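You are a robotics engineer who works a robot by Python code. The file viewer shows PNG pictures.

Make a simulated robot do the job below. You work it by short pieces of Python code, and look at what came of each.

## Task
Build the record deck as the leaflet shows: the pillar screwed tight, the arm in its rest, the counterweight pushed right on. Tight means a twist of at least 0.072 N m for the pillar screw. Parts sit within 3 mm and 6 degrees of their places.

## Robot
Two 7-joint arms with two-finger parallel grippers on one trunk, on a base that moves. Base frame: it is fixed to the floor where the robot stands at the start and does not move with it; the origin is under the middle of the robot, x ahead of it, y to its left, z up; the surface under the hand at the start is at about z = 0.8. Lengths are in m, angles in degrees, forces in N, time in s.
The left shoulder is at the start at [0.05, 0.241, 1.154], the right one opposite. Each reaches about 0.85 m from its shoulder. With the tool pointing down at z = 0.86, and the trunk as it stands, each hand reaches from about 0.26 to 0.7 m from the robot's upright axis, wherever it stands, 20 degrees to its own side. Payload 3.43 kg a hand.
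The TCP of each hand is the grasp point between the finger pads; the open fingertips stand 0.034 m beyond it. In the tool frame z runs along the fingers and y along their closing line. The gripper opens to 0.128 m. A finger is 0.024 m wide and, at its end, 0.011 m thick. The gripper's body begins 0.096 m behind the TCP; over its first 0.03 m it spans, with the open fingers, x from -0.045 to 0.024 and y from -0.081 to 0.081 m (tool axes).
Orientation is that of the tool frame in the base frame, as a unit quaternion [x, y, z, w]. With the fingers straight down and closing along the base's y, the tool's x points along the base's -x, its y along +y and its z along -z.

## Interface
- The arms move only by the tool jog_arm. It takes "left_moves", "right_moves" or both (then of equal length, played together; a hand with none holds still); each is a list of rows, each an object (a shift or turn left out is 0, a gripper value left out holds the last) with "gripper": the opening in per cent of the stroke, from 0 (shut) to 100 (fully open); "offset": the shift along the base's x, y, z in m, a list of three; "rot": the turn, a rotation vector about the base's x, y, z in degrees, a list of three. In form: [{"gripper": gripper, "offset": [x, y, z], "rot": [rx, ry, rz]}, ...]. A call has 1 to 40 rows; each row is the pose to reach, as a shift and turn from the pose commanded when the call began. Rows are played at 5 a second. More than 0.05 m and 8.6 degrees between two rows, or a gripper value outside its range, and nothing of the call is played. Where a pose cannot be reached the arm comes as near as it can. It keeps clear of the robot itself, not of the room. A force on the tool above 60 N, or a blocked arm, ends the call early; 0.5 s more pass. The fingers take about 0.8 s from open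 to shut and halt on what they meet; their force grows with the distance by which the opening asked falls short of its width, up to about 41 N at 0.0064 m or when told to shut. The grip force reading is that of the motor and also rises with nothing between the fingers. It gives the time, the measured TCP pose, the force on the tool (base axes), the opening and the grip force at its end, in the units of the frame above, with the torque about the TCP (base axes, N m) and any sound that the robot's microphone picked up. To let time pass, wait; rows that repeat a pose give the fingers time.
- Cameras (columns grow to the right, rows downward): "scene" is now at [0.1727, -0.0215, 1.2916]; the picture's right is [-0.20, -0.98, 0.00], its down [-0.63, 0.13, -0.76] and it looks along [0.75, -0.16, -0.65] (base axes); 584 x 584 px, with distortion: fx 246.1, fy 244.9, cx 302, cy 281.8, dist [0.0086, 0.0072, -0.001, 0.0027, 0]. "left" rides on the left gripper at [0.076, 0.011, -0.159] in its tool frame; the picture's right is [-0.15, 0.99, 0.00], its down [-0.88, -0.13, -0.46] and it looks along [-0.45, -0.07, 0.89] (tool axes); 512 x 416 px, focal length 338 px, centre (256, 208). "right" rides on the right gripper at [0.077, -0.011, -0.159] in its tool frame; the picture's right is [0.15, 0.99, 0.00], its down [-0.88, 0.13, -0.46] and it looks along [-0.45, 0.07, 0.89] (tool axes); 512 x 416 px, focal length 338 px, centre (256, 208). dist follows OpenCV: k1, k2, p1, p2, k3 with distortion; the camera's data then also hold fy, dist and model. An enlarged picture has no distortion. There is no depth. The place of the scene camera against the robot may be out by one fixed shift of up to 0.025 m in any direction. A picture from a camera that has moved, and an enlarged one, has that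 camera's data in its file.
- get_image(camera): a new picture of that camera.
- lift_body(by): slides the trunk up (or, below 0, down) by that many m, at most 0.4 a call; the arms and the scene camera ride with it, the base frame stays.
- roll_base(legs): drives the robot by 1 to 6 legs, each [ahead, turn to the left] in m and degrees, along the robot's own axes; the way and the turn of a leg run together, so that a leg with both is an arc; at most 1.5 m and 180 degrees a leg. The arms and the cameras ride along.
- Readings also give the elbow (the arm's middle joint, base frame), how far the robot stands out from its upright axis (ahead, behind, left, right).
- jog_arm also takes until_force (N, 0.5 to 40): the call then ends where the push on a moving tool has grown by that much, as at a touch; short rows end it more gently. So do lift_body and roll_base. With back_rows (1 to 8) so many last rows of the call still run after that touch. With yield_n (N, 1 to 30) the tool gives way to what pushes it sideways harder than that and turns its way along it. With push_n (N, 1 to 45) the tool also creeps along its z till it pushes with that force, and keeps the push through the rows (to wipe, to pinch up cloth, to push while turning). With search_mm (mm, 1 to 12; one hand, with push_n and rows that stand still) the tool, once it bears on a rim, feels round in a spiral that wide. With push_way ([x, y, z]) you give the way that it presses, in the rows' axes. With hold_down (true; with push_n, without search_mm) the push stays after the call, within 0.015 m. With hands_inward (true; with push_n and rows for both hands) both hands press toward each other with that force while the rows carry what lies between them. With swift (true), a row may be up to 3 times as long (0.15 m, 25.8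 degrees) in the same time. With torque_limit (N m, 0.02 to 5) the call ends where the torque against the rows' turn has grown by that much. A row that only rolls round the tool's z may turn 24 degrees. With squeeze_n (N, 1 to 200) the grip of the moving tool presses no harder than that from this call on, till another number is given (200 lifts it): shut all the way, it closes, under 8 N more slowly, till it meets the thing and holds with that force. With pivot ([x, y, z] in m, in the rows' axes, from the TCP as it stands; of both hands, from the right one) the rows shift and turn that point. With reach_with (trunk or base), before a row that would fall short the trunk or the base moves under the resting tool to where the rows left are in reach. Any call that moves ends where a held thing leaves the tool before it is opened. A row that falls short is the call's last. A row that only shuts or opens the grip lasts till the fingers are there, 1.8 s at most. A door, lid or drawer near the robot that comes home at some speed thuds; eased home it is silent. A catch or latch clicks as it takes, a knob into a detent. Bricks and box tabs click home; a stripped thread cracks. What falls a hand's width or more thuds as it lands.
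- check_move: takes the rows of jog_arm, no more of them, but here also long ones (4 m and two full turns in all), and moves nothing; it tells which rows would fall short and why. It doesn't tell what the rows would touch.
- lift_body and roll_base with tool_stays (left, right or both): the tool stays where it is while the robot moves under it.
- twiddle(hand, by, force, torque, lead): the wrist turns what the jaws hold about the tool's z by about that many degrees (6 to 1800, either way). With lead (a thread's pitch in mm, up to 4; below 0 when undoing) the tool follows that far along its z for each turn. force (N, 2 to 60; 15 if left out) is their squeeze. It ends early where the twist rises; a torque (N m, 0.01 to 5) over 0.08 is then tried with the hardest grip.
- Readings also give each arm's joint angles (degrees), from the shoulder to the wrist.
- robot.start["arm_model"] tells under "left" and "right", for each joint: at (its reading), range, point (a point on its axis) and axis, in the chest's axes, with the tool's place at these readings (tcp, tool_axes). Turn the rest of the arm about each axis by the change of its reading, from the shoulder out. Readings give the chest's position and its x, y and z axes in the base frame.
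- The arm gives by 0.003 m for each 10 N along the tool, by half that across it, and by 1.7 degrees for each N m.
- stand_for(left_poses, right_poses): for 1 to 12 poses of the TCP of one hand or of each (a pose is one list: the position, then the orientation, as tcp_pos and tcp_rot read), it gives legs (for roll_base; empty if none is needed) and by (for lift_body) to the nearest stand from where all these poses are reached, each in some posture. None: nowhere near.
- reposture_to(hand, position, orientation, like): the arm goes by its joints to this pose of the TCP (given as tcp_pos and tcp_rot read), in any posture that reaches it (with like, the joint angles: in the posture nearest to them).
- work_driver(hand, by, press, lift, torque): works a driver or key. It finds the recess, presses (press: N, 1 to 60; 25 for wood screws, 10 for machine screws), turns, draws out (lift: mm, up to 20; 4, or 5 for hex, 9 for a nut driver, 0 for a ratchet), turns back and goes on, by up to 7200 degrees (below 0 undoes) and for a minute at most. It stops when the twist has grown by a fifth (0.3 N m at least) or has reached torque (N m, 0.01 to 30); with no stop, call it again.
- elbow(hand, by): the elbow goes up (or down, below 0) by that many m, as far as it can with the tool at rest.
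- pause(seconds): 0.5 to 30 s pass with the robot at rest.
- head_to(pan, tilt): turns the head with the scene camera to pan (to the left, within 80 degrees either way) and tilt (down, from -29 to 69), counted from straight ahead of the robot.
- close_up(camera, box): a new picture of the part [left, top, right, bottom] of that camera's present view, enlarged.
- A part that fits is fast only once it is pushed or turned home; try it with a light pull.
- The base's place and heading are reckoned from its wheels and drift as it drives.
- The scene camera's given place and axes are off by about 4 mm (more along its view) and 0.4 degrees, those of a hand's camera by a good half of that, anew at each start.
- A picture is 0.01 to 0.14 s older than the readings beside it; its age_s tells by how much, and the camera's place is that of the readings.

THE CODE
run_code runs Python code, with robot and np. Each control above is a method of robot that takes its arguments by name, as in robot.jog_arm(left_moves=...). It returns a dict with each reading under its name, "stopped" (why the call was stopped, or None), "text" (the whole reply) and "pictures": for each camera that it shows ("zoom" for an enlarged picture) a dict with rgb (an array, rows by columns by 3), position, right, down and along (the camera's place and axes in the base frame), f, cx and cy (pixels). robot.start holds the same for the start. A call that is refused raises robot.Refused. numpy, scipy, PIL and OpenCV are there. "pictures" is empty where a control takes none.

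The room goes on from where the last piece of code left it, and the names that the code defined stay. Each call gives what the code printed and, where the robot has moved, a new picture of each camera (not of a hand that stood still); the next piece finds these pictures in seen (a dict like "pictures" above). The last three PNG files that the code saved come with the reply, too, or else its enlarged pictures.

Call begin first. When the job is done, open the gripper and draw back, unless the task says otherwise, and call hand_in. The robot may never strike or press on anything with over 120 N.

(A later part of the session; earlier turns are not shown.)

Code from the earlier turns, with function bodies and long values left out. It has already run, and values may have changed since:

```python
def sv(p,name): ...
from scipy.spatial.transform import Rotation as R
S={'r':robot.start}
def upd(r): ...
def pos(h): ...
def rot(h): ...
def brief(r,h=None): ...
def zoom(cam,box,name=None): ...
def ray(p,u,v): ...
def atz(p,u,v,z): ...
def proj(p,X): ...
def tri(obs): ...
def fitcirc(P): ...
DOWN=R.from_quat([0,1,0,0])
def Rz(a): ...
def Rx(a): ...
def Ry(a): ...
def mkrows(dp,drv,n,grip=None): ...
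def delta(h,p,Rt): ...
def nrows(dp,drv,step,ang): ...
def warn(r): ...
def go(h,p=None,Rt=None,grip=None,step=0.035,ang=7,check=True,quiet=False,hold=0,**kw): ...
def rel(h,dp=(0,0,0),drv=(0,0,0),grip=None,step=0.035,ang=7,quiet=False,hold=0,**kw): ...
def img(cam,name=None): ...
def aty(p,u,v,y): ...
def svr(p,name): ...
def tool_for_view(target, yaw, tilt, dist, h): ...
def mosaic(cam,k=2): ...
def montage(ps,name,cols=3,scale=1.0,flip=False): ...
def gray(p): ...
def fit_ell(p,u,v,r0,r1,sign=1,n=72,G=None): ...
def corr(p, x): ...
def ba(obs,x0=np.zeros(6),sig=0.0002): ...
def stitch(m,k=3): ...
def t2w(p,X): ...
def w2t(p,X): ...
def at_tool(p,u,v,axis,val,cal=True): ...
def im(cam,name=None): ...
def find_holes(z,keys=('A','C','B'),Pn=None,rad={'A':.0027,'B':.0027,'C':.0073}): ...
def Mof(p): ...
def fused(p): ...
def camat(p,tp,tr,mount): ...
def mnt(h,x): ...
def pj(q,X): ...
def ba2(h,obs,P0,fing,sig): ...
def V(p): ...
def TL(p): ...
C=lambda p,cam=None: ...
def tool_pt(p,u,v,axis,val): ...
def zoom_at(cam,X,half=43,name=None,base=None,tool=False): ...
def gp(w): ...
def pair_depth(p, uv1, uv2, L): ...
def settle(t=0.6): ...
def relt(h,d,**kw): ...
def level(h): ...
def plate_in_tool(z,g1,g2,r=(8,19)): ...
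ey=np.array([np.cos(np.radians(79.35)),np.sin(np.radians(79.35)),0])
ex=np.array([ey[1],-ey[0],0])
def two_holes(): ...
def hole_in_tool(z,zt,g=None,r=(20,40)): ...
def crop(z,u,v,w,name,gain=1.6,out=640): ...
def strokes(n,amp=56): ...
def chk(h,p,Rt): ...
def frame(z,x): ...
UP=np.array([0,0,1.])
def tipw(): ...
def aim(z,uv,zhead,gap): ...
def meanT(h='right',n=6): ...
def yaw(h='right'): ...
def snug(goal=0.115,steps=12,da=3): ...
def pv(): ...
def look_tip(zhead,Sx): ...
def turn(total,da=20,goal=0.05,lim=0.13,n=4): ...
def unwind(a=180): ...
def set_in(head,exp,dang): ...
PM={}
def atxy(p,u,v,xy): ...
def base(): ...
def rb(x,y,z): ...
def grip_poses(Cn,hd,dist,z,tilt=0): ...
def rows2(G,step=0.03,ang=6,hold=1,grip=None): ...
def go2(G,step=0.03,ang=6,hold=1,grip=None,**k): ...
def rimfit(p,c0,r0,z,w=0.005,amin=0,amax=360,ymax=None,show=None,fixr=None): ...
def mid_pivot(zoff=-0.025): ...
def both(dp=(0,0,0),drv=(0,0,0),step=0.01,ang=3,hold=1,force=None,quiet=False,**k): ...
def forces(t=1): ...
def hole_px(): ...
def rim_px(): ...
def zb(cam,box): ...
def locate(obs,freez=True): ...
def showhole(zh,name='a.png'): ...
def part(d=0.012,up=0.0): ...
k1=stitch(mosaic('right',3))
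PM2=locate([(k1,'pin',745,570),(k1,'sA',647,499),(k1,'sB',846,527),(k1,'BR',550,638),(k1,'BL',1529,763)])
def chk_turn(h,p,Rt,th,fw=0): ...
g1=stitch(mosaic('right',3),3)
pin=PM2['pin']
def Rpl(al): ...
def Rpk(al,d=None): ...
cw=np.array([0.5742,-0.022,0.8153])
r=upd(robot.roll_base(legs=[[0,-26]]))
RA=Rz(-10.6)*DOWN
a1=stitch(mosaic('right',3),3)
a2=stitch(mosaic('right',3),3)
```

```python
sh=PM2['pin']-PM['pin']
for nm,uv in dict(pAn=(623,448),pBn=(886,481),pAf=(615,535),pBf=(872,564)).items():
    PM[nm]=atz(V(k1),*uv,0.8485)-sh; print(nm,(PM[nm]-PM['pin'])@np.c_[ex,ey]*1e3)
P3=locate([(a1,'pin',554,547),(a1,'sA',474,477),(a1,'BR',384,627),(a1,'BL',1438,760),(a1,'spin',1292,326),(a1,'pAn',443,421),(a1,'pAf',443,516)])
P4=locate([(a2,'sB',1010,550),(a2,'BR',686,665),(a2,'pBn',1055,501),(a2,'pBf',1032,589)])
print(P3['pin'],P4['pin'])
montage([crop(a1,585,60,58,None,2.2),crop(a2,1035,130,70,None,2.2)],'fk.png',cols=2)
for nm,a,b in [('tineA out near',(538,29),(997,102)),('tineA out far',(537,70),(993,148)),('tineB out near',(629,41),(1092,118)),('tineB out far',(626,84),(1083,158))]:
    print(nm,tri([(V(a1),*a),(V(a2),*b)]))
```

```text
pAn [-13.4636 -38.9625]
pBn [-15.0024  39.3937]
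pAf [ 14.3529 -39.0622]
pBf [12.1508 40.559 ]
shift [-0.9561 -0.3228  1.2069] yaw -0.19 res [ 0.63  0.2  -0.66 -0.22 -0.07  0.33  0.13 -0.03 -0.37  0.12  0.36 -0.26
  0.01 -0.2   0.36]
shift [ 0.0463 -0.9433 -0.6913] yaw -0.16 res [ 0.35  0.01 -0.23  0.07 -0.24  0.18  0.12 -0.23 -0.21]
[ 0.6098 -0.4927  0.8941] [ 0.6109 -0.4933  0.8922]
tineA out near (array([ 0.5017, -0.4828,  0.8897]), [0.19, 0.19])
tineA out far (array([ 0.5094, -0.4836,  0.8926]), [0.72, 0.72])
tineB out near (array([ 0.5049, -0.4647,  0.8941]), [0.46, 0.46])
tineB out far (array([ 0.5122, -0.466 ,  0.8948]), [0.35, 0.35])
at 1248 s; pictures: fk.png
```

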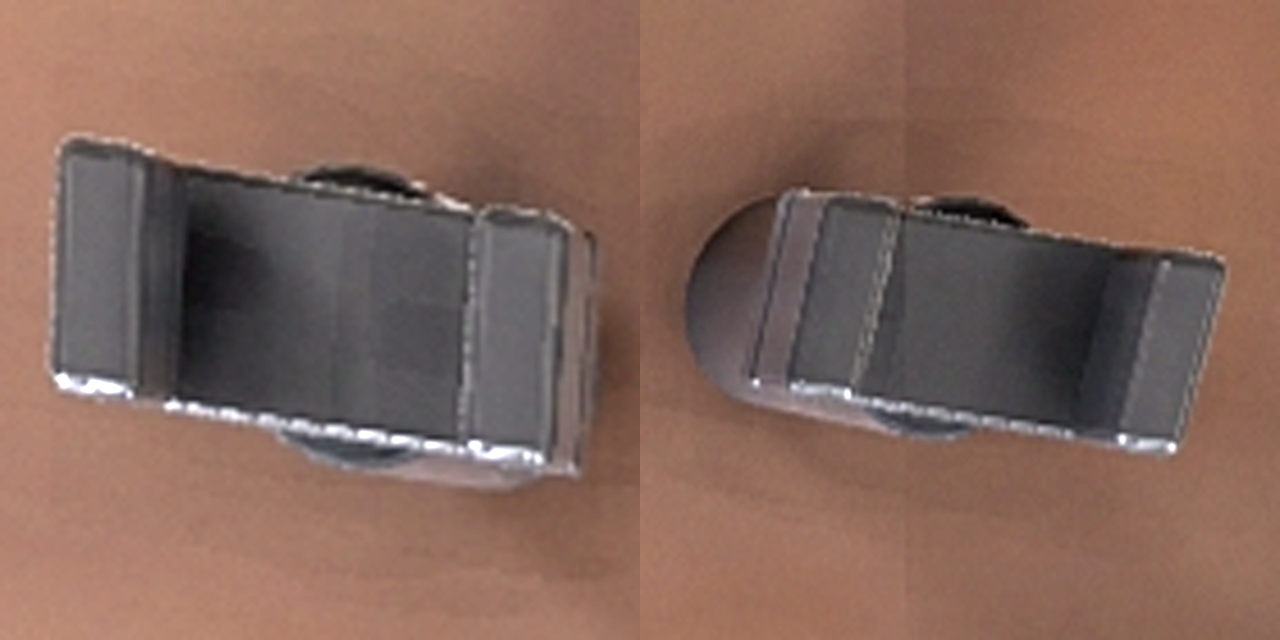

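```python
tA=tri([(V(a1),545.1,50),(V(a2),1009.8,125)]); tB=tri([(V(a1),620.7,62.7),(V(a2),1082,137.2)]); print(tA,tB,np.linalg.norm(tA[0]-tB[0]))
fk=(tA[0]+tB[0])/2; pin=(P3['pin']+P4['pin'])/2
d=pin-fk; print(pin,fk,np.linalg.norm(d),np.degrees(np.arctan2(d[1],d[0])))
yA=np.degrees(np.arctan2(d[1],d[0]))
# tube direction in the world when tool is at Rz(y)*DOWN
v=(Rz(yA)*DOWN).apply([1,0.0095,0]); print(np.degrees(np.arctan2(-v[1],-v[0])))
RA=Rz(yA+0.55)*DOWN
v=RA.apply([1,0.0095,0]); print(np.degrees(np.arctan2(-v[1],-v[0])))
go('right',np.r_[pin[:2],0.965],RA,step=0.02,quiet=True); settle(0.5)
go('right',np.r_[pin[:2],0.941],RA,step=0.006,until_force=3); settle(0.8); brief(S['r'],'right')
a3=stitch(mosaic('right',3),3); sv(a3,'a3.png')
zoom('scene',[290,245,390,345],'zs.png');
```

```text
(array([ 0.5057, -0.4811,  0.8947]), [0.29, 0.29]) (array([ 0.5084, -0.4666,  0.8949]), [0.3, 0.3]) 0.014713505987465798
[ 0.6103 -0.493   0.8932] [ 0.5071 -0.4738  0.8948] 0.10502634002258437 -10.505537439403941
-11.049830971008536
-10.499830971008533
right pos [0.609, -0.4935, 0.9399] rot [0.085, 0.996, 0.0, 0.001] F [-0.1, 0.0, -0.3] T [-0.01, -0.06, 0.04] w 0.0256 gf 31.4
stopped None t 1250.7
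right pos [0.609, -0.4935, 0.9403] rot [0.085, 0.996, 0.0, 0.001] F [0.1, -0.3, -0.2] T [-0.02, -0.07, -0.04] w 0.0256 gf 31.4
stopped None t 1251.5
at 1251 s; pictures: scene, right, a3.png, zs.png
```

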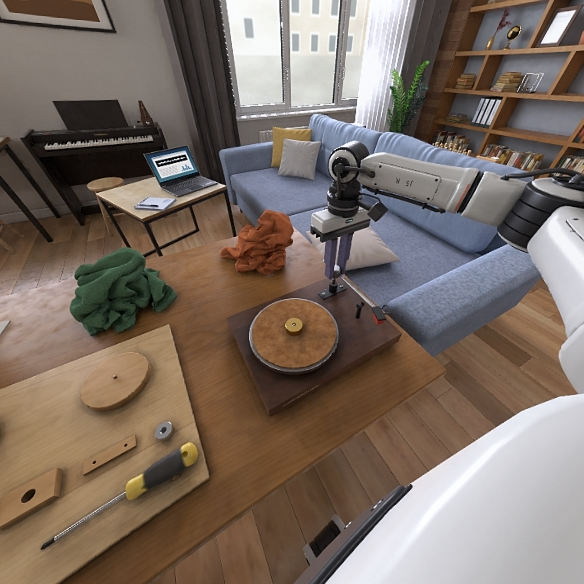

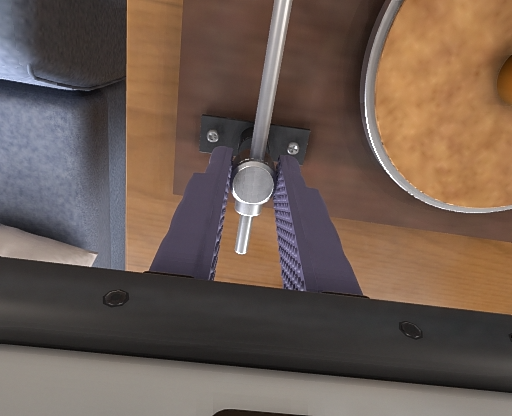

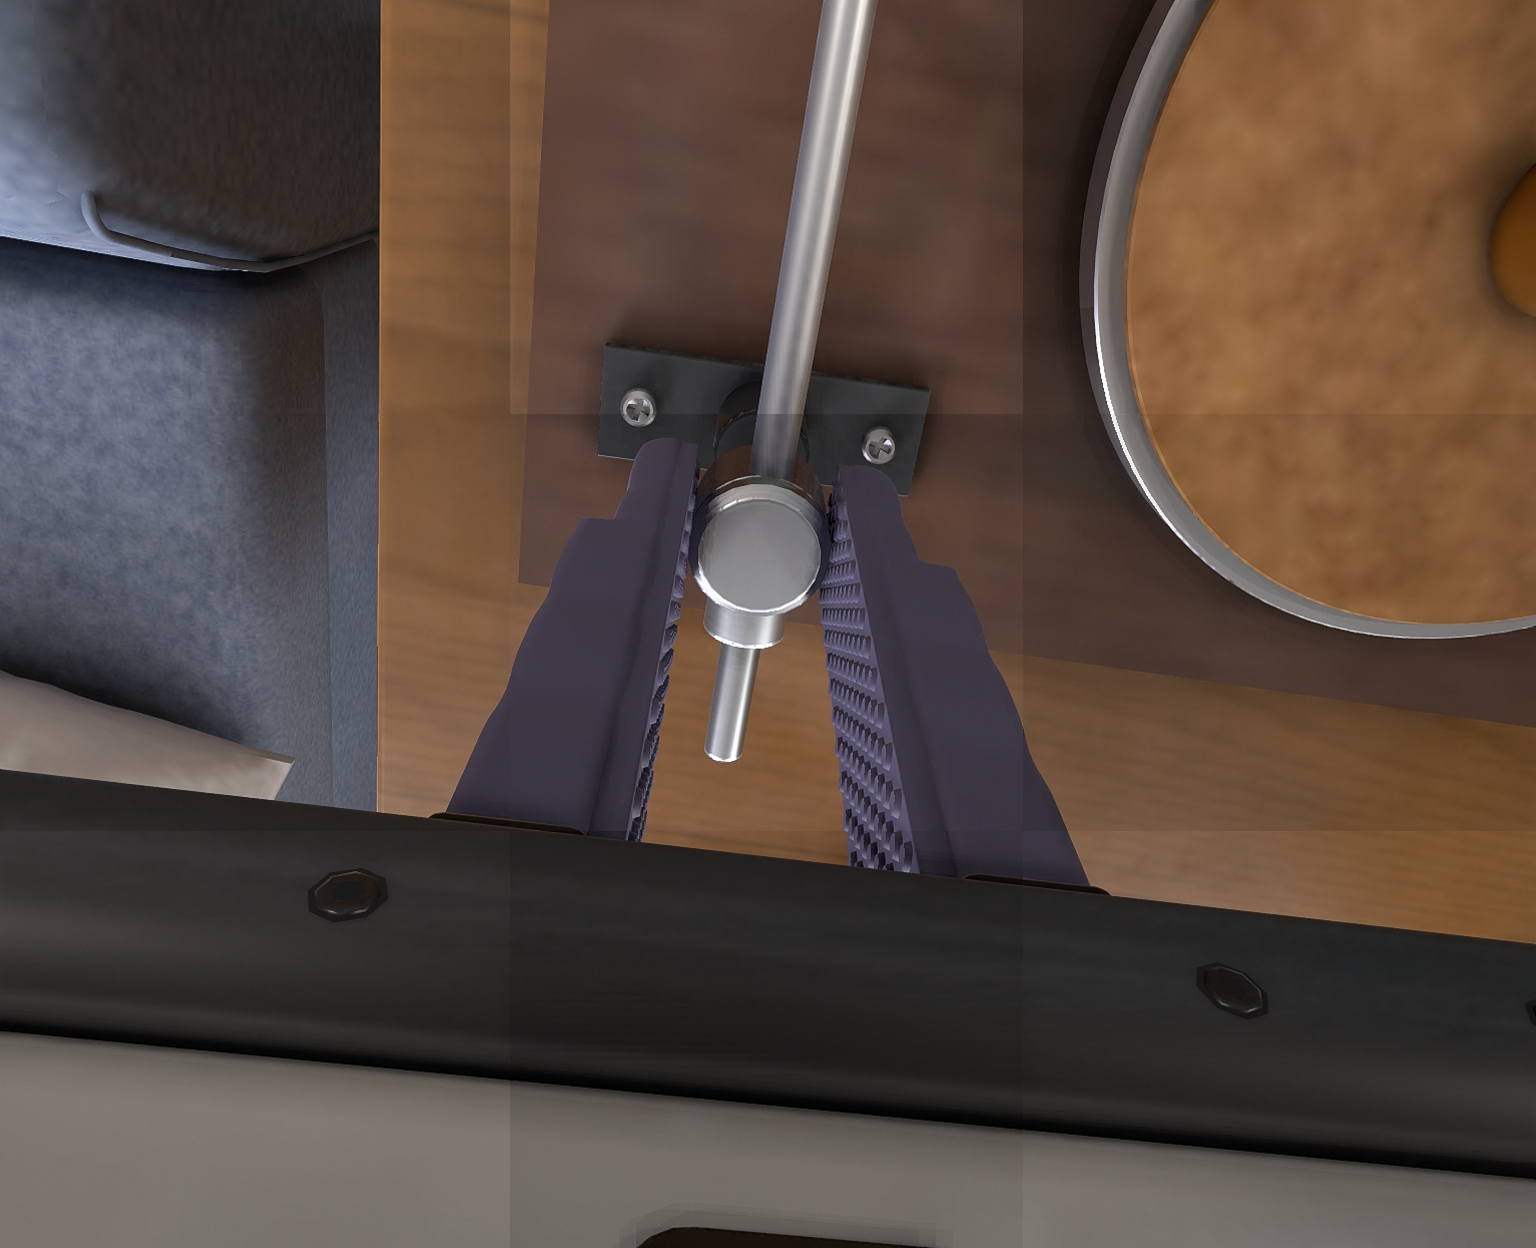

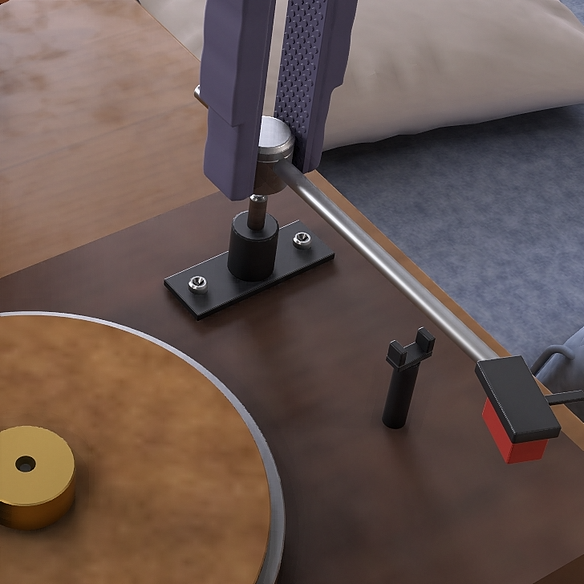

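```python
P5=locate([(a3,'sA',638,408),(a3,'sB',879,446),(a3,'BR',519,582),(a3,'pAn',605,345),(a3,'pAf',598,454),(a3,'pBn',930,390)])
print('pin in tool',w2t(a3,P5['pin'])*1e3, P5['pin'])
mid=(P5['sA']+P5['sB'])/2; print('screw mid vs pin',(mid-P5['pin'])*1e3)
def screws_now(show=None):
    z=zb('right',[256-64,145-52,256+64,145+52]); q=V(z); out=[]
    for k in ('sA','sB'):
        u,v=proj(q,P5[k]); rpx=q['f']*0.0045/np.linalg.norm(P5[k]-q['position'])
        e=fit_ell(z,u,v,rpx*0.65,rpx*1.5,sign=-1); out.append(e)
    A,B=[atz(q,e[0],e[1],0.8515) for e in out]
    m=(A+B)/2; m[2]=0.893
    print([np.round(e[:2],1).tolist()+[np.round(e[2],1).tolist(),e[3]] for e in out],'dist',np.linalg.norm(A-B)*1e3)
    if show: sv(z,show)
    return w2t(z,m)
print(screws_now('z.png')*1e3)
```

```text
shift [-1.6904 -0.655   0.3291] yaw -0.01 res [-0.42  0.13  0.18  0.   -0.06  0.25  0.8  -0.33 -0.07  0.05 -0.44 -0.11
  0.1 ]
pin in tool [-0.3592  0.7137 47.0718] [ 0.6096 -0.4929  0.8932]
screw mid vs pin [ -0.0505  -0.1616 -40.4997]
[[82.8, 176.8, [35.9, 41.6], 37], [403.6, 223.7, [42.9, 46.7], 44]] dist 60.048828678559026
[-1.1611  0.7334 47.3025]
at 1251 s; pictures: z.png
```

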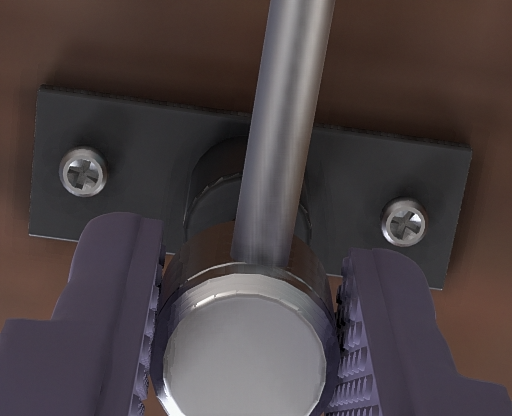

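```python
relt('right',[-0.0005,0.0007,0.005],step=0.002,until_force=3); settle(0.6)
print(screws_now('z.png')*1e3)
```

```text
right pos [0.61, -0.4929, 0.9364] rot [0.085, 0.996, 0.0, 0.001] F [-0.2, -0.6, -1.3] T [-0.01, -0.07, 0.02] w 0.0256 gf 31.5
stopped None t 1252.6
[[76.0, 186.6, [47.0, 49.9], 40], [402.9, 235.2, [40.9, 43.1], 32]] dist 60.203400214806166
[-0.492  -0.5064 43.301 ]
at 1253 s; pictures: scene, right, z.png
```

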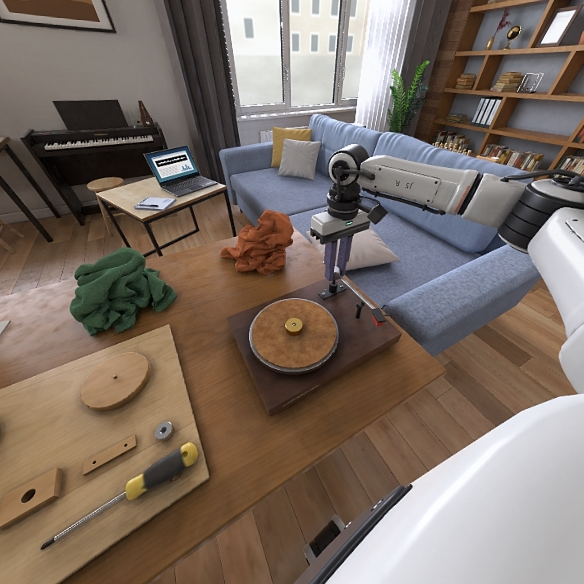

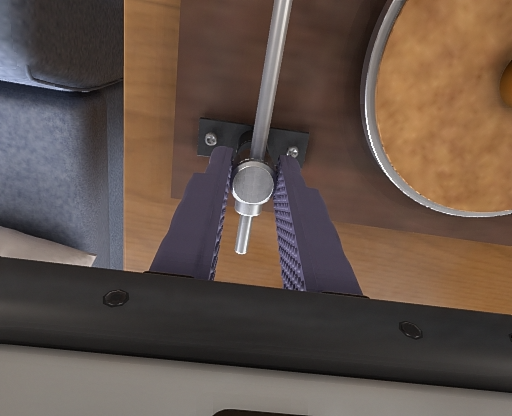

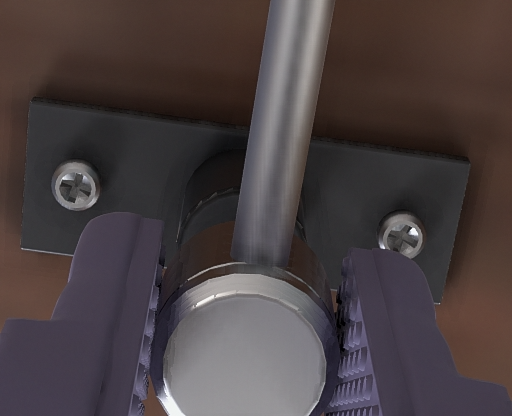

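```python
relt('right',[0,-0.0003,0.012],step=0.0015,until_force=3); r=settle(0.8); print(r['right_mean force'],pos('right'))
z=zb('right',[256-64,145-52,256+64,145+52]); sv(z,'z.png')
zoom('scene',[305,255,395,345],'zs.png');
```

```text
>> stopped in row 8 (right hand): the force on the tool changed by as much as was asked; the commanded pose now lies on the row's line, as far along as the tool got
right pos [0.6097, -0.4926, 0.9281] rot [0.085, 0.996, 0.0, 0.001] F [-0.1, -1.1, -0.1] T [-0.03, -0.05, 0.0] w 0.0256 gf 31.0
stopped stopped in row 8 (right hand): the force on the tool changed by as much as was asked; the commanded pose now lies on the row's line, as far along as the tool got t 1255.3
[0.25, -2.36, -1.64] [ 0.6099 -0.4926  0.9284]
at 1256 s; pictures: scene, right, z.png, zs.png
```

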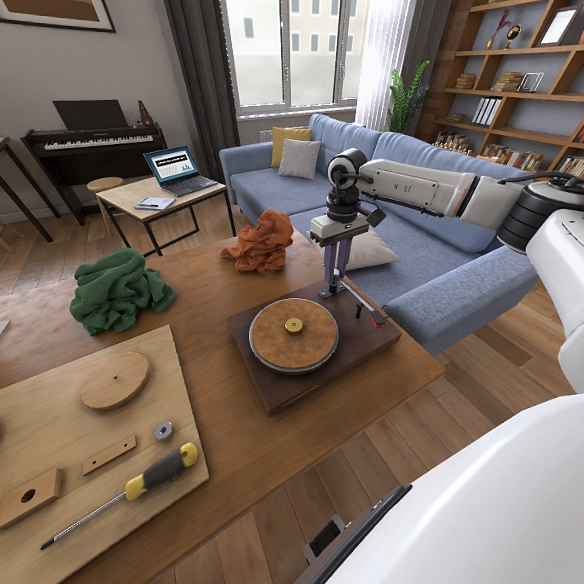

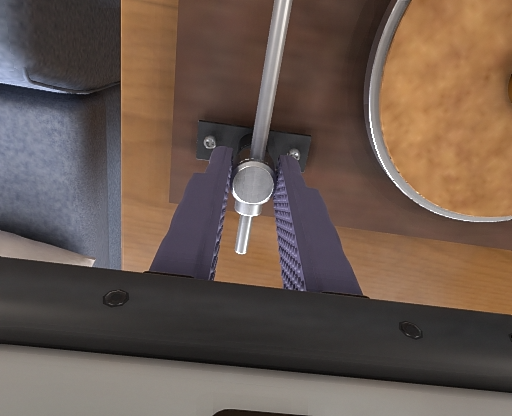

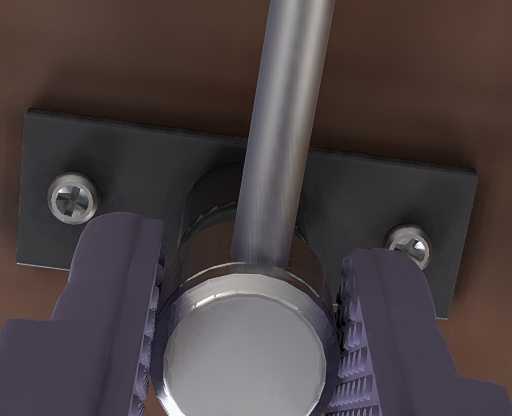

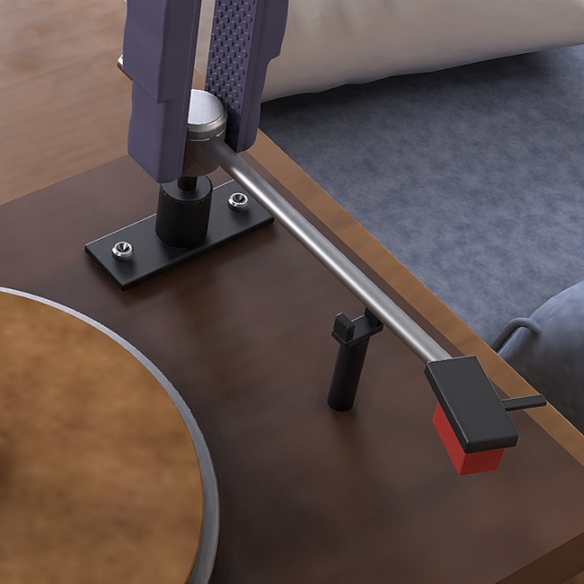

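```python
rel('right',[0,-0.0005,-0.008],step=0.0015,until_force=4); r=settle(0.8); print(r['right_mean force'],r['right_torque'],pos('right'))
zoom('scene',[320,270,390,340],'zs.png');
```

```text
right pos [0.6096, -0.4926, 0.9192] rot [0.086, 0.996, 0.0, -0.001] F [1.2, -3.1, -1.1] T [-0.11, -0.11, 0.03] w 0.0256 gf 31.6
stopped None t 1257.7
[1.67, -2.25, -0.05] [-0.06, -0.13, -0.01] [ 0.6096 -0.4926  0.9191]
at 1259 s; pictures: scene, right, zs.png
```

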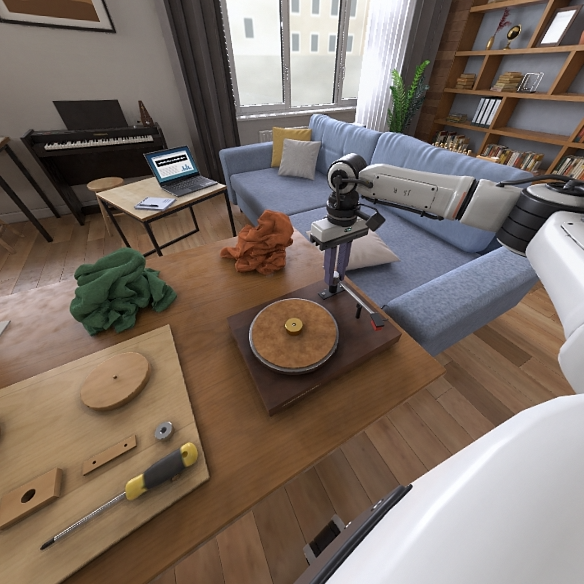

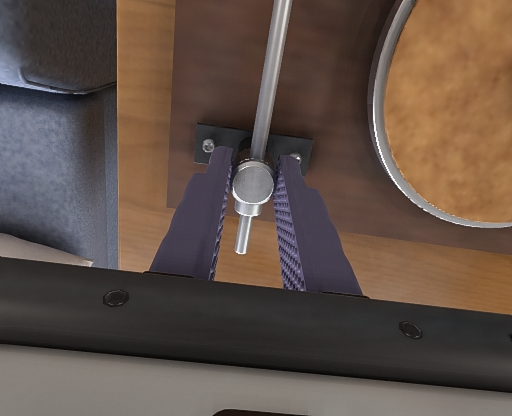

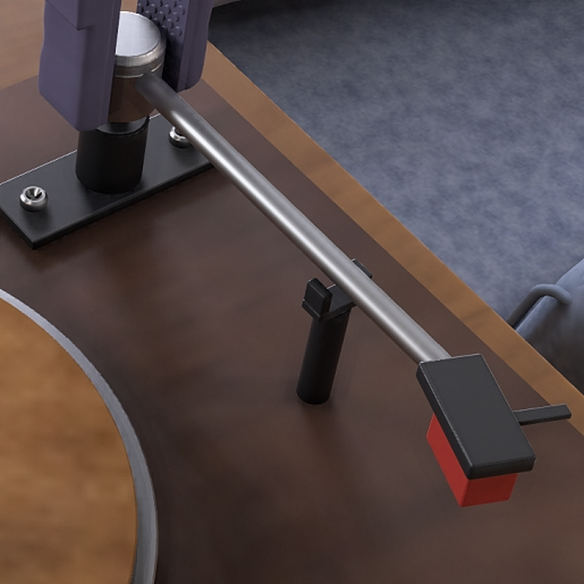

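```python
rel('right',[0.0003,-0.0005,-0.010],step=0.0012,until_force=4); r=settle(0.8); print(r['right_mean force'],r['right_torque'],pos('right'))
zoom('scene',[320,270,390,340],'zs.png');
```

```text
>> stopped in row 9 (right hand): the force on the tool changed by as much as was asked; the commanded pose now lies on the row's line, as far along as the tool got
right pos [0.6095, -0.493, 0.9127] rot [0.086, 0.996, 0.001, -0.002] F [0.3, 0.4, -0.2] T [-0.02, -0.02, 0.04] w 0.0256 gf 31.4
stopped stopped in row 9 (right hand): the force on the tool changed by as much as was asked; the commanded pose now lies on the row's line, as far along as the tool got t 1261.1
[-0.41, -0.12, 0.18] [-0.02, -0.06, 0.0] [ 0.6095 -0.493   0.9127]
at 1262 s; pictures: scene, right, zs.png
```

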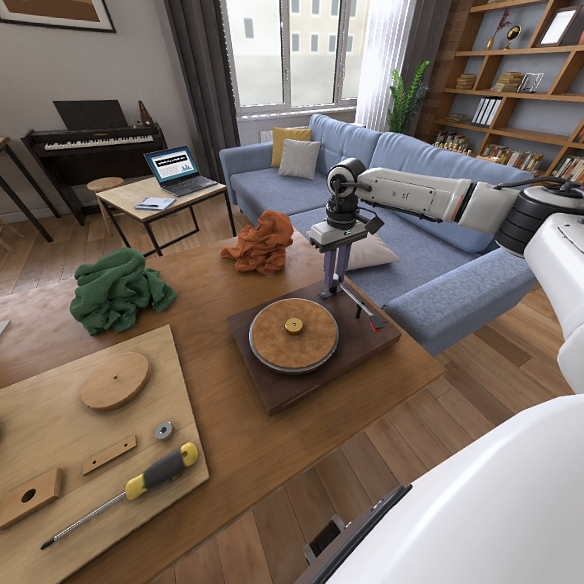

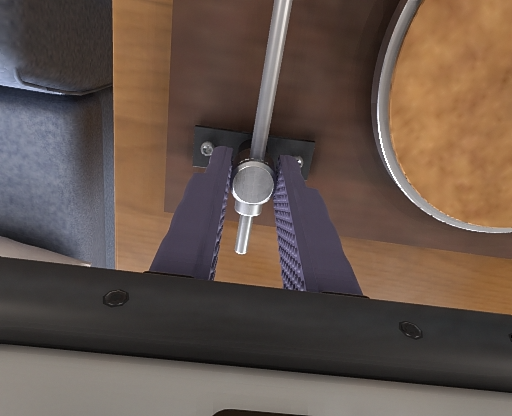

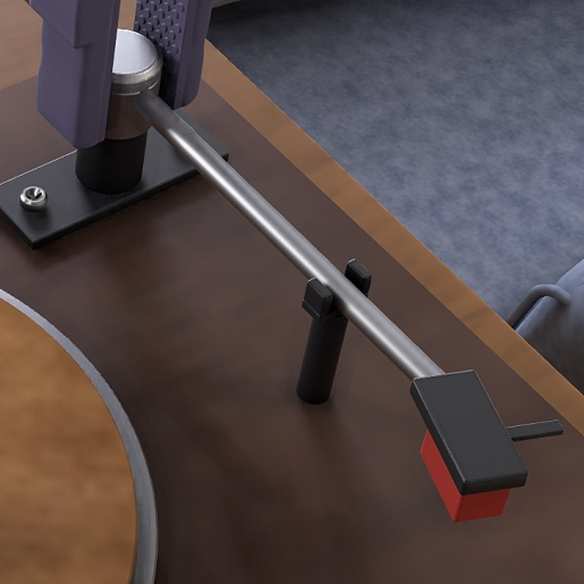

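```python
rel('right',[0,0,-0.004],step=0.0008,until_force=8); r=settle(0.6); print(r['right_mean force'],r['right_torque'],pos('right'))
```

```text
right pos [0.6096, -0.4931, 0.9127] rot [0.086, 0.996, 0.001, -0.002] F [-0.5, -0.2, 4.8] T [-0.06, 0.06, 0.01] w 0.0256 gf 31.6
stopped None t 1263.0
[-1.13, -0.47, 6.0] [-0.02, 0.01, 0.02] [ 0.6096 -0.4931  0.9127]
at 1264 s; pictures: scene
```

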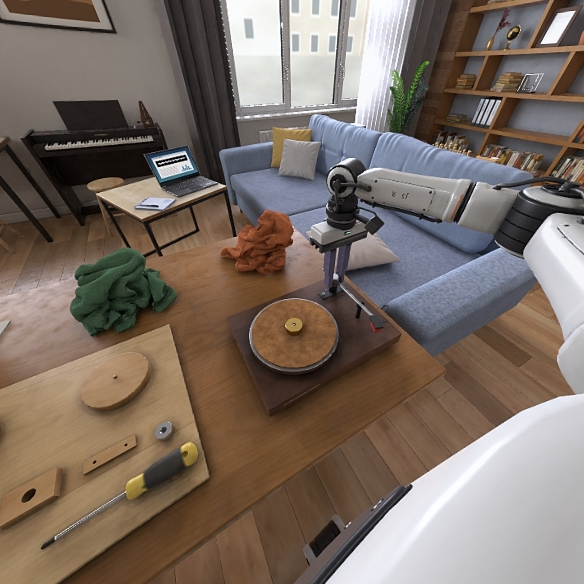

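```python
rel('right',[0,0,0.002],step=0.001,quiet=True); r=settle(0.5); print(r['right_mean force'],pos('right'))
rel('right',grip=gp(0.032),hold=2); rel('right',grip=gp(0.05),hold=2)
rel('right',[0,0,0.06],step=0.01); 
go('right',np.r_[pin[:2],0.975]-ex*0.02,RA,grip=gp(0.08)); settle(0.8)
b1=stitch(mosaic('right',3),3); sv(b1,'b1.png')
zoom('scene',[315,265,395,345],'zs.png');
```

```text
[-3.23, -0.33, 1.97] [ 0.6097 -0.4931  0.9127]
right pos [0.6095, -0.4932, 0.9128] rot [0.086, 0.996, 0.001, -0.002] F [0.3, -1.0, -0.2] T [0.02, -0.02, 0.0] w 0.0321 gf 0.1
stopped None t 1266.6
right pos [0.6096, -0.4932, 0.9128] rot [0.086, 0.996, 0.001, -0.002] F [1.0, -1.0, 0.8] T [0.0, 0.04, -0.02] w 0.0502 gf 0.0
stopped None t 1267.6
right pos [0.6104, -0.4932, 0.972] rot [0.086, 0.996, 0.001, -0.002] F [-0.7, 0.6, -0.5] T [0.0, 0.0, 0.0] w 0.0502 gf 0.2
stopped None t 1269.2
right pos [0.5877, -0.4886, 0.973] rot [0.086, 0.996, -0.001, 0.003] F [-0.9, -0.8, -0.6] T [0.01, -0.01, -0.03] w 0.0805 gf 0.0
stopped None t 1270.1
at 1271 s; pictures: scene, right, b1.png, zs.png
```

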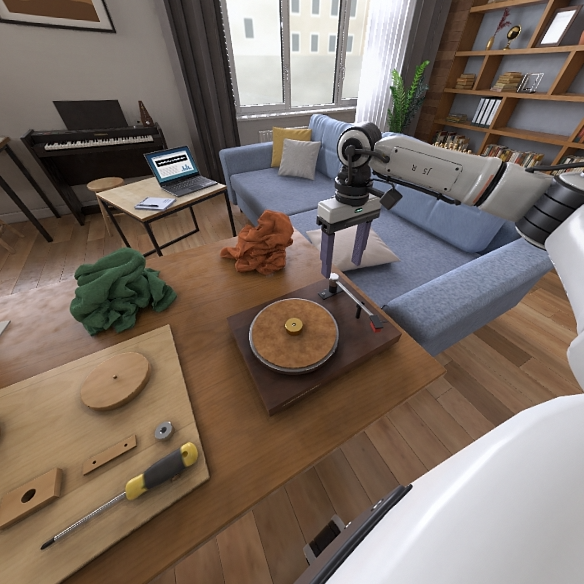

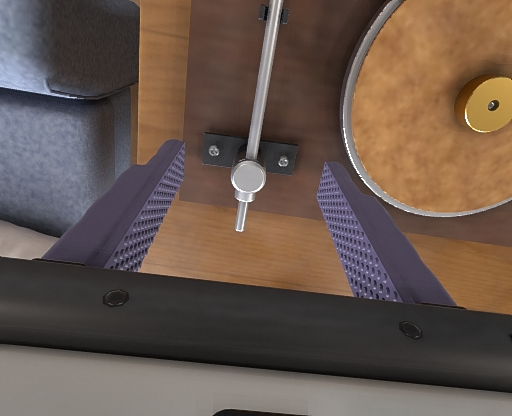

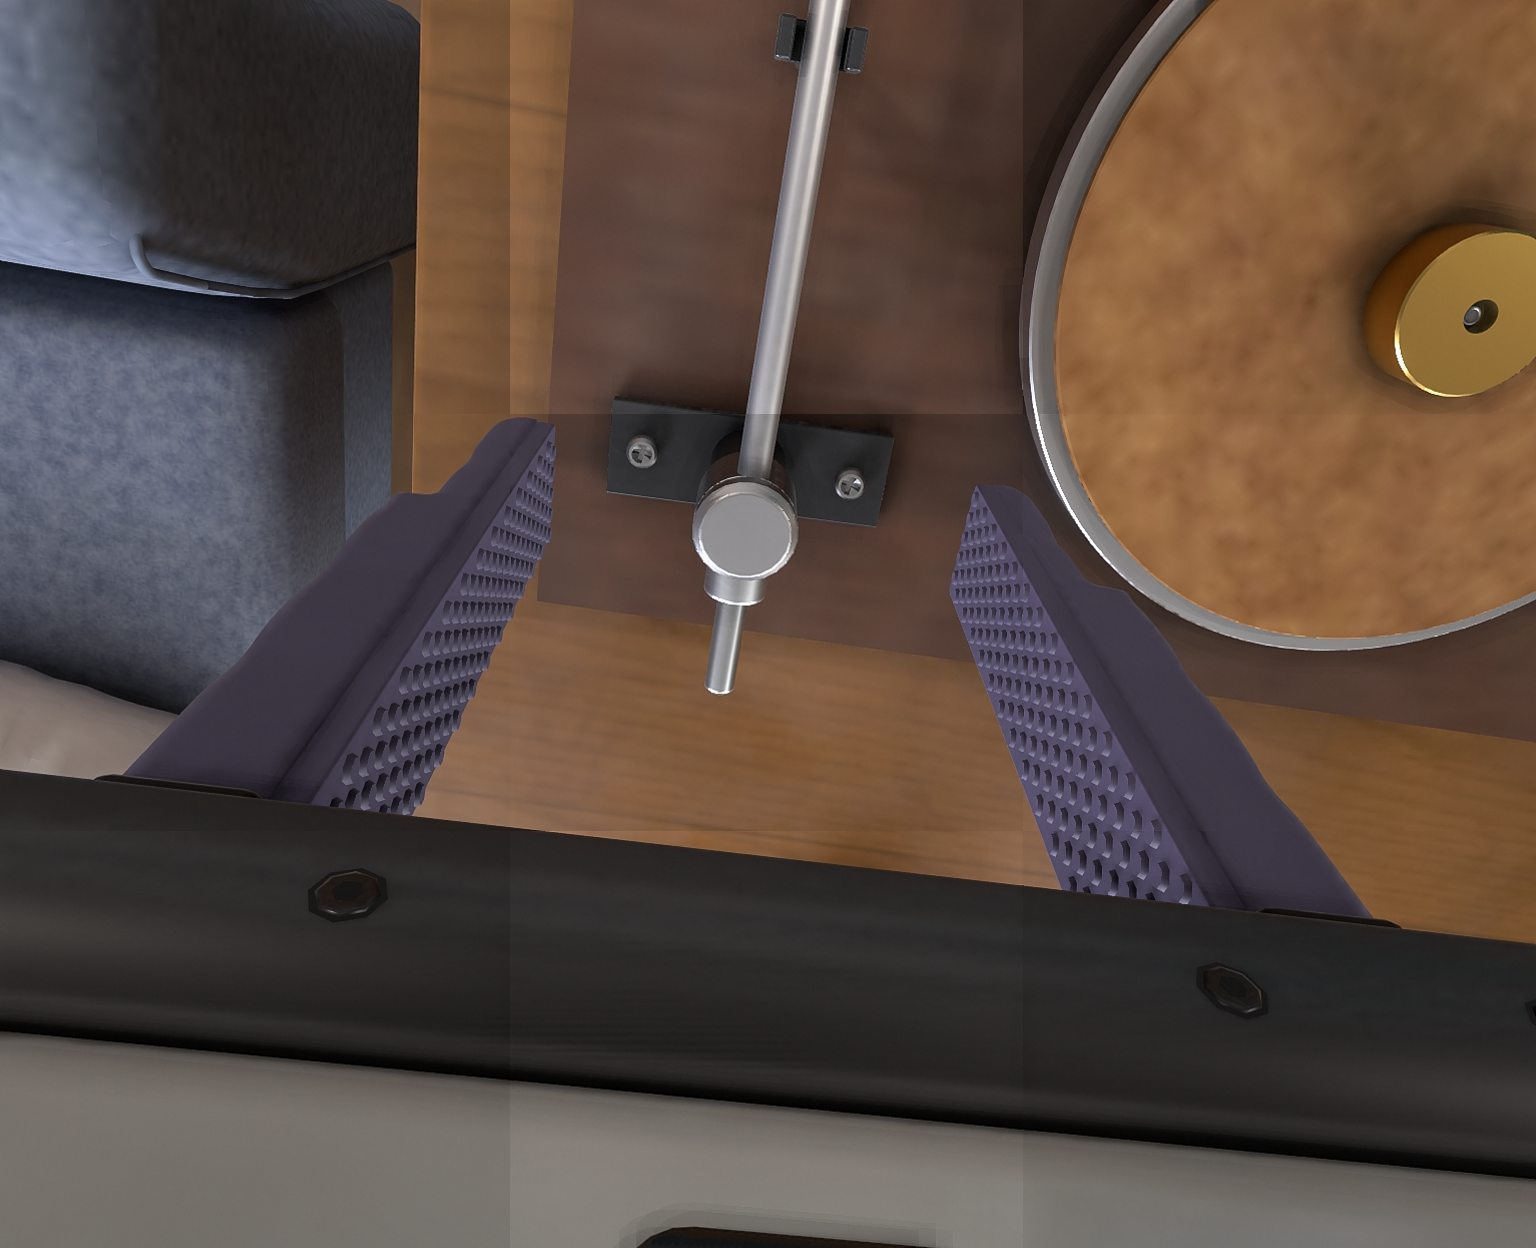

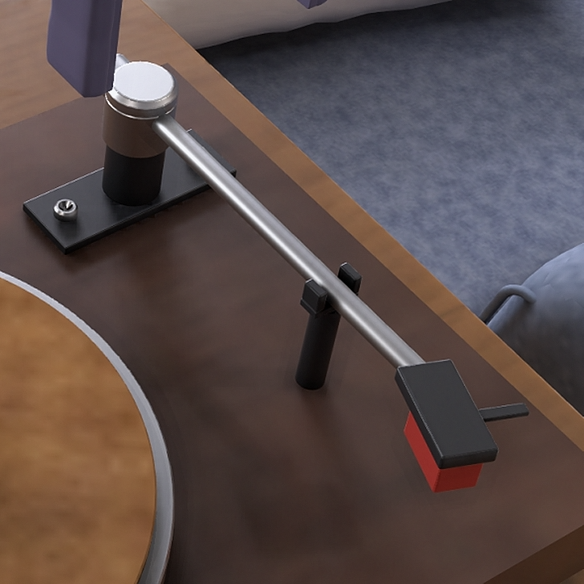

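```python
bv=[]
for s in (1,-1):
    P=np.r_[pin[:2],0.965]+ex*0.02+ey*0.035*s
    Rt=R.from_rotvec(-ex*np.radians(28)*s)*RA
    print(Rt.apply([0,0,1]), chk('right',P,Rt))
```

```text
[-0.0868 -0.4614 -0.8829] every row is in reach
[ 0.0868  0.4614 -0.8829] right hand would fall short: row 1 (row 1: joint 7 at its end (1 is at the shoulder); short by 0.013 m and 6.0 degrees; another posture of the arm reaches the last pose; with reach_with the robot looks for a place from which the rows are in reach)
at 1271 s; pictures: scene
```

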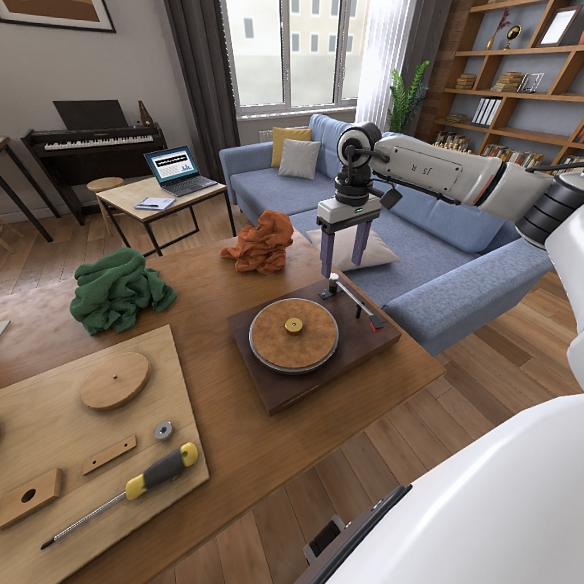

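```python
for s,a in ((1,28),(-1,14)):
    P=np.r_[pin[:2],0.972]+ex*0.02+ey*0.035*s
    Rt=R.from_rotvec(-ex*np.radians(a)*s)*RA
    go('right',P,Rt,quiet=True); settle(0.8); print(S['r']['right_joint angles'])
    bv.append(stitch(mosaic('right',3),3))
montage([bv[0]['rgb'][:830,400:1150],bv[1]['rgb'][:830,400:1150]],'cmp.png',cols=2)
```

```text
[96.1, 43.8, -97.1, 82.5, -106.0, 106.6, -139.9]
[89.7, 62.3, -83.0, 65.8, -79.1, 93.9, -171.2]
at 1275 s; pictures: scene, right, cmp.png
```

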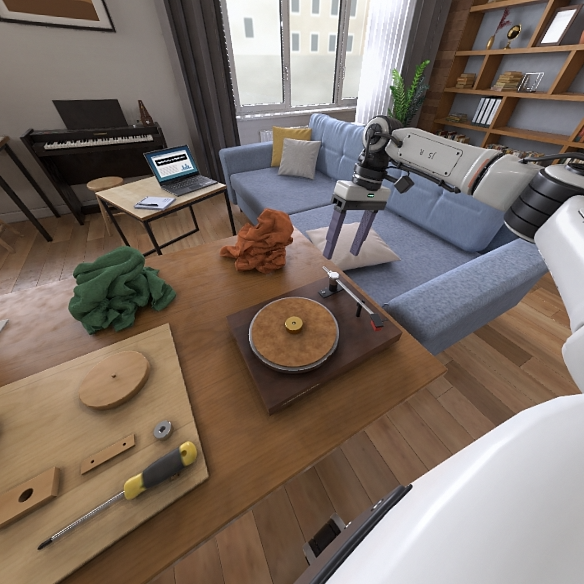

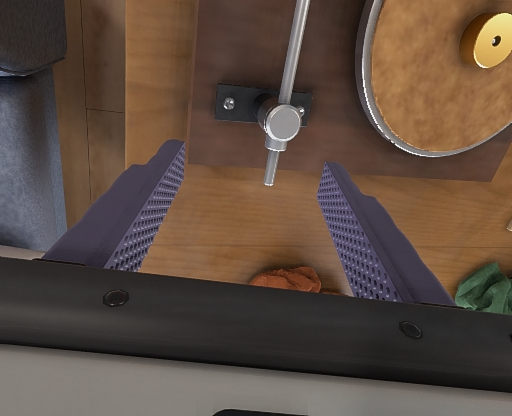

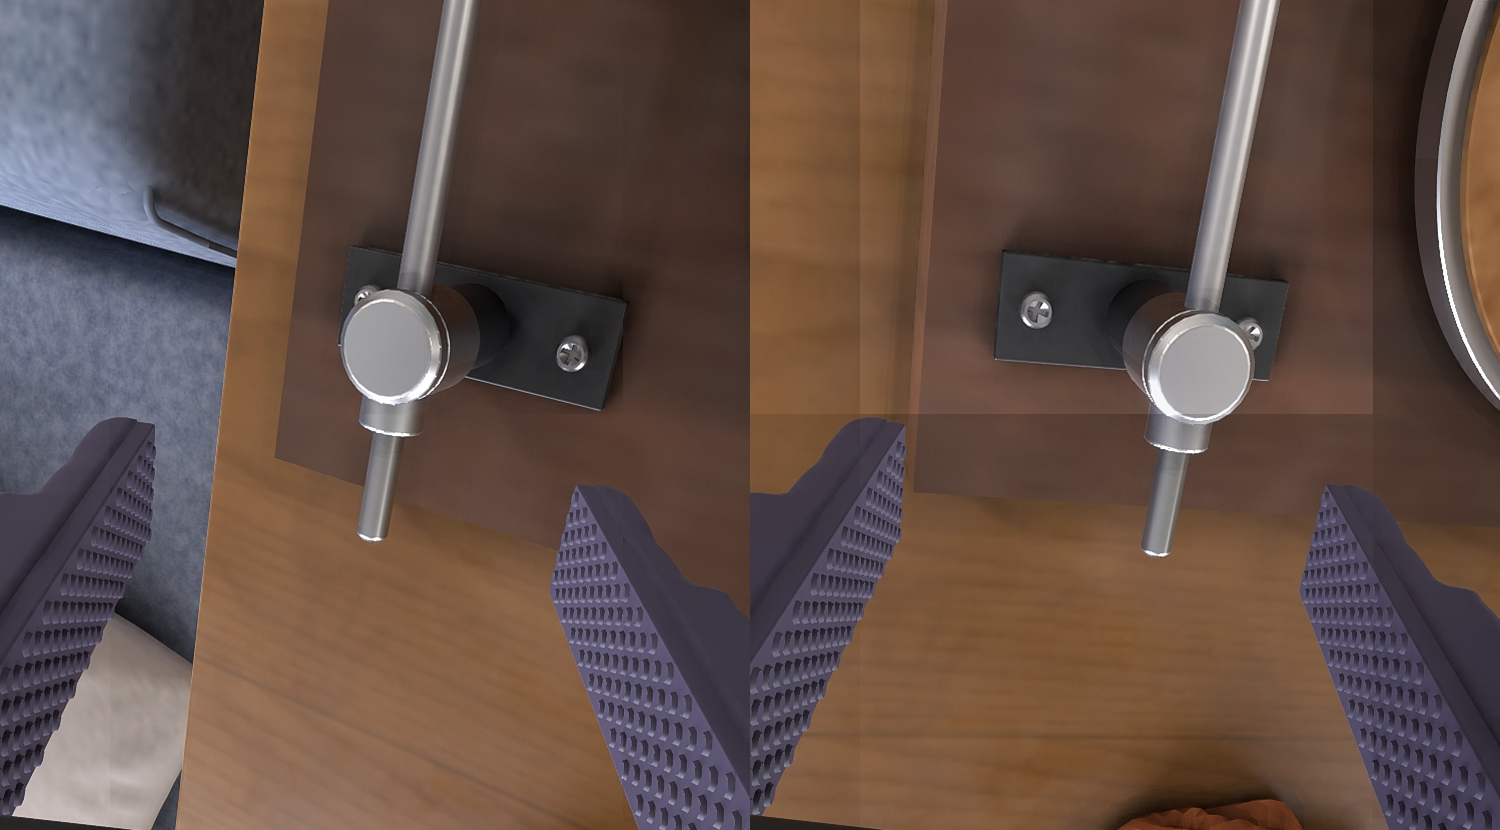

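```python
qa,qb,qc=V(bv[0]),V(bv[1]),V(b1)
HT=tri([(qa,789,348),(qb,854,372),(qc,745,535)]); SE=tri([(qa,772,537),(qb,806,551),(qc,719,688)]); CF=tri([(qa,790,428),(qb,826,444),(qc,733,593)])
for n,x in (('hub top',HT),('stub end',SE),('collar face',CF)): print(n,x,((x[0]-HT[0])@np.c_[ex,ey,UP]*1e3).round(1))
go('right',np.array([0.60,-0.35,1.0]),Rz(-30)*DOWN,quiet=True)
upd(robot.head_to(pan=0,tilt=48))
go('right',np.array([0.574,-0.03,0.94]),Rz(-99.3)*DOWN,grip=gp(0.07)); settle(0.8); print(S['r']['right_joint angles'])
c1=stitch(mosaic('right',3),3); sv(c1,'c1.png')
```

```text
hub top (array([ 0.6098, -0.4928,  0.8996]), [0.45, 0.43, 0.56]) [0. 0. 0.]
stub end (array([ 0.6586, -0.5019,  0.8905]), [0.88, 0.52, 0.67]) [49.6  0.1 -9.1]
collar face (array([ 0.6299, -0.4968,  0.8906]), [0.76, 0.53, 0.72]) [20.5 -0.2 -8.9]
right pos [0.5765, -0.0294, 0.938] rot [0.763, 0.646, -0.002, 0.0] F [0.2, 0.1, 0.5] T [-0.02, -0.02, 0.0] w 0.0703 gf 0.0
stopped None t 1281.1
[90.2, 5.5, -90.2, 87.9, -89.7, 89.9, -3.9]
at 1282 s; pictures: scene, right, c1.png
```

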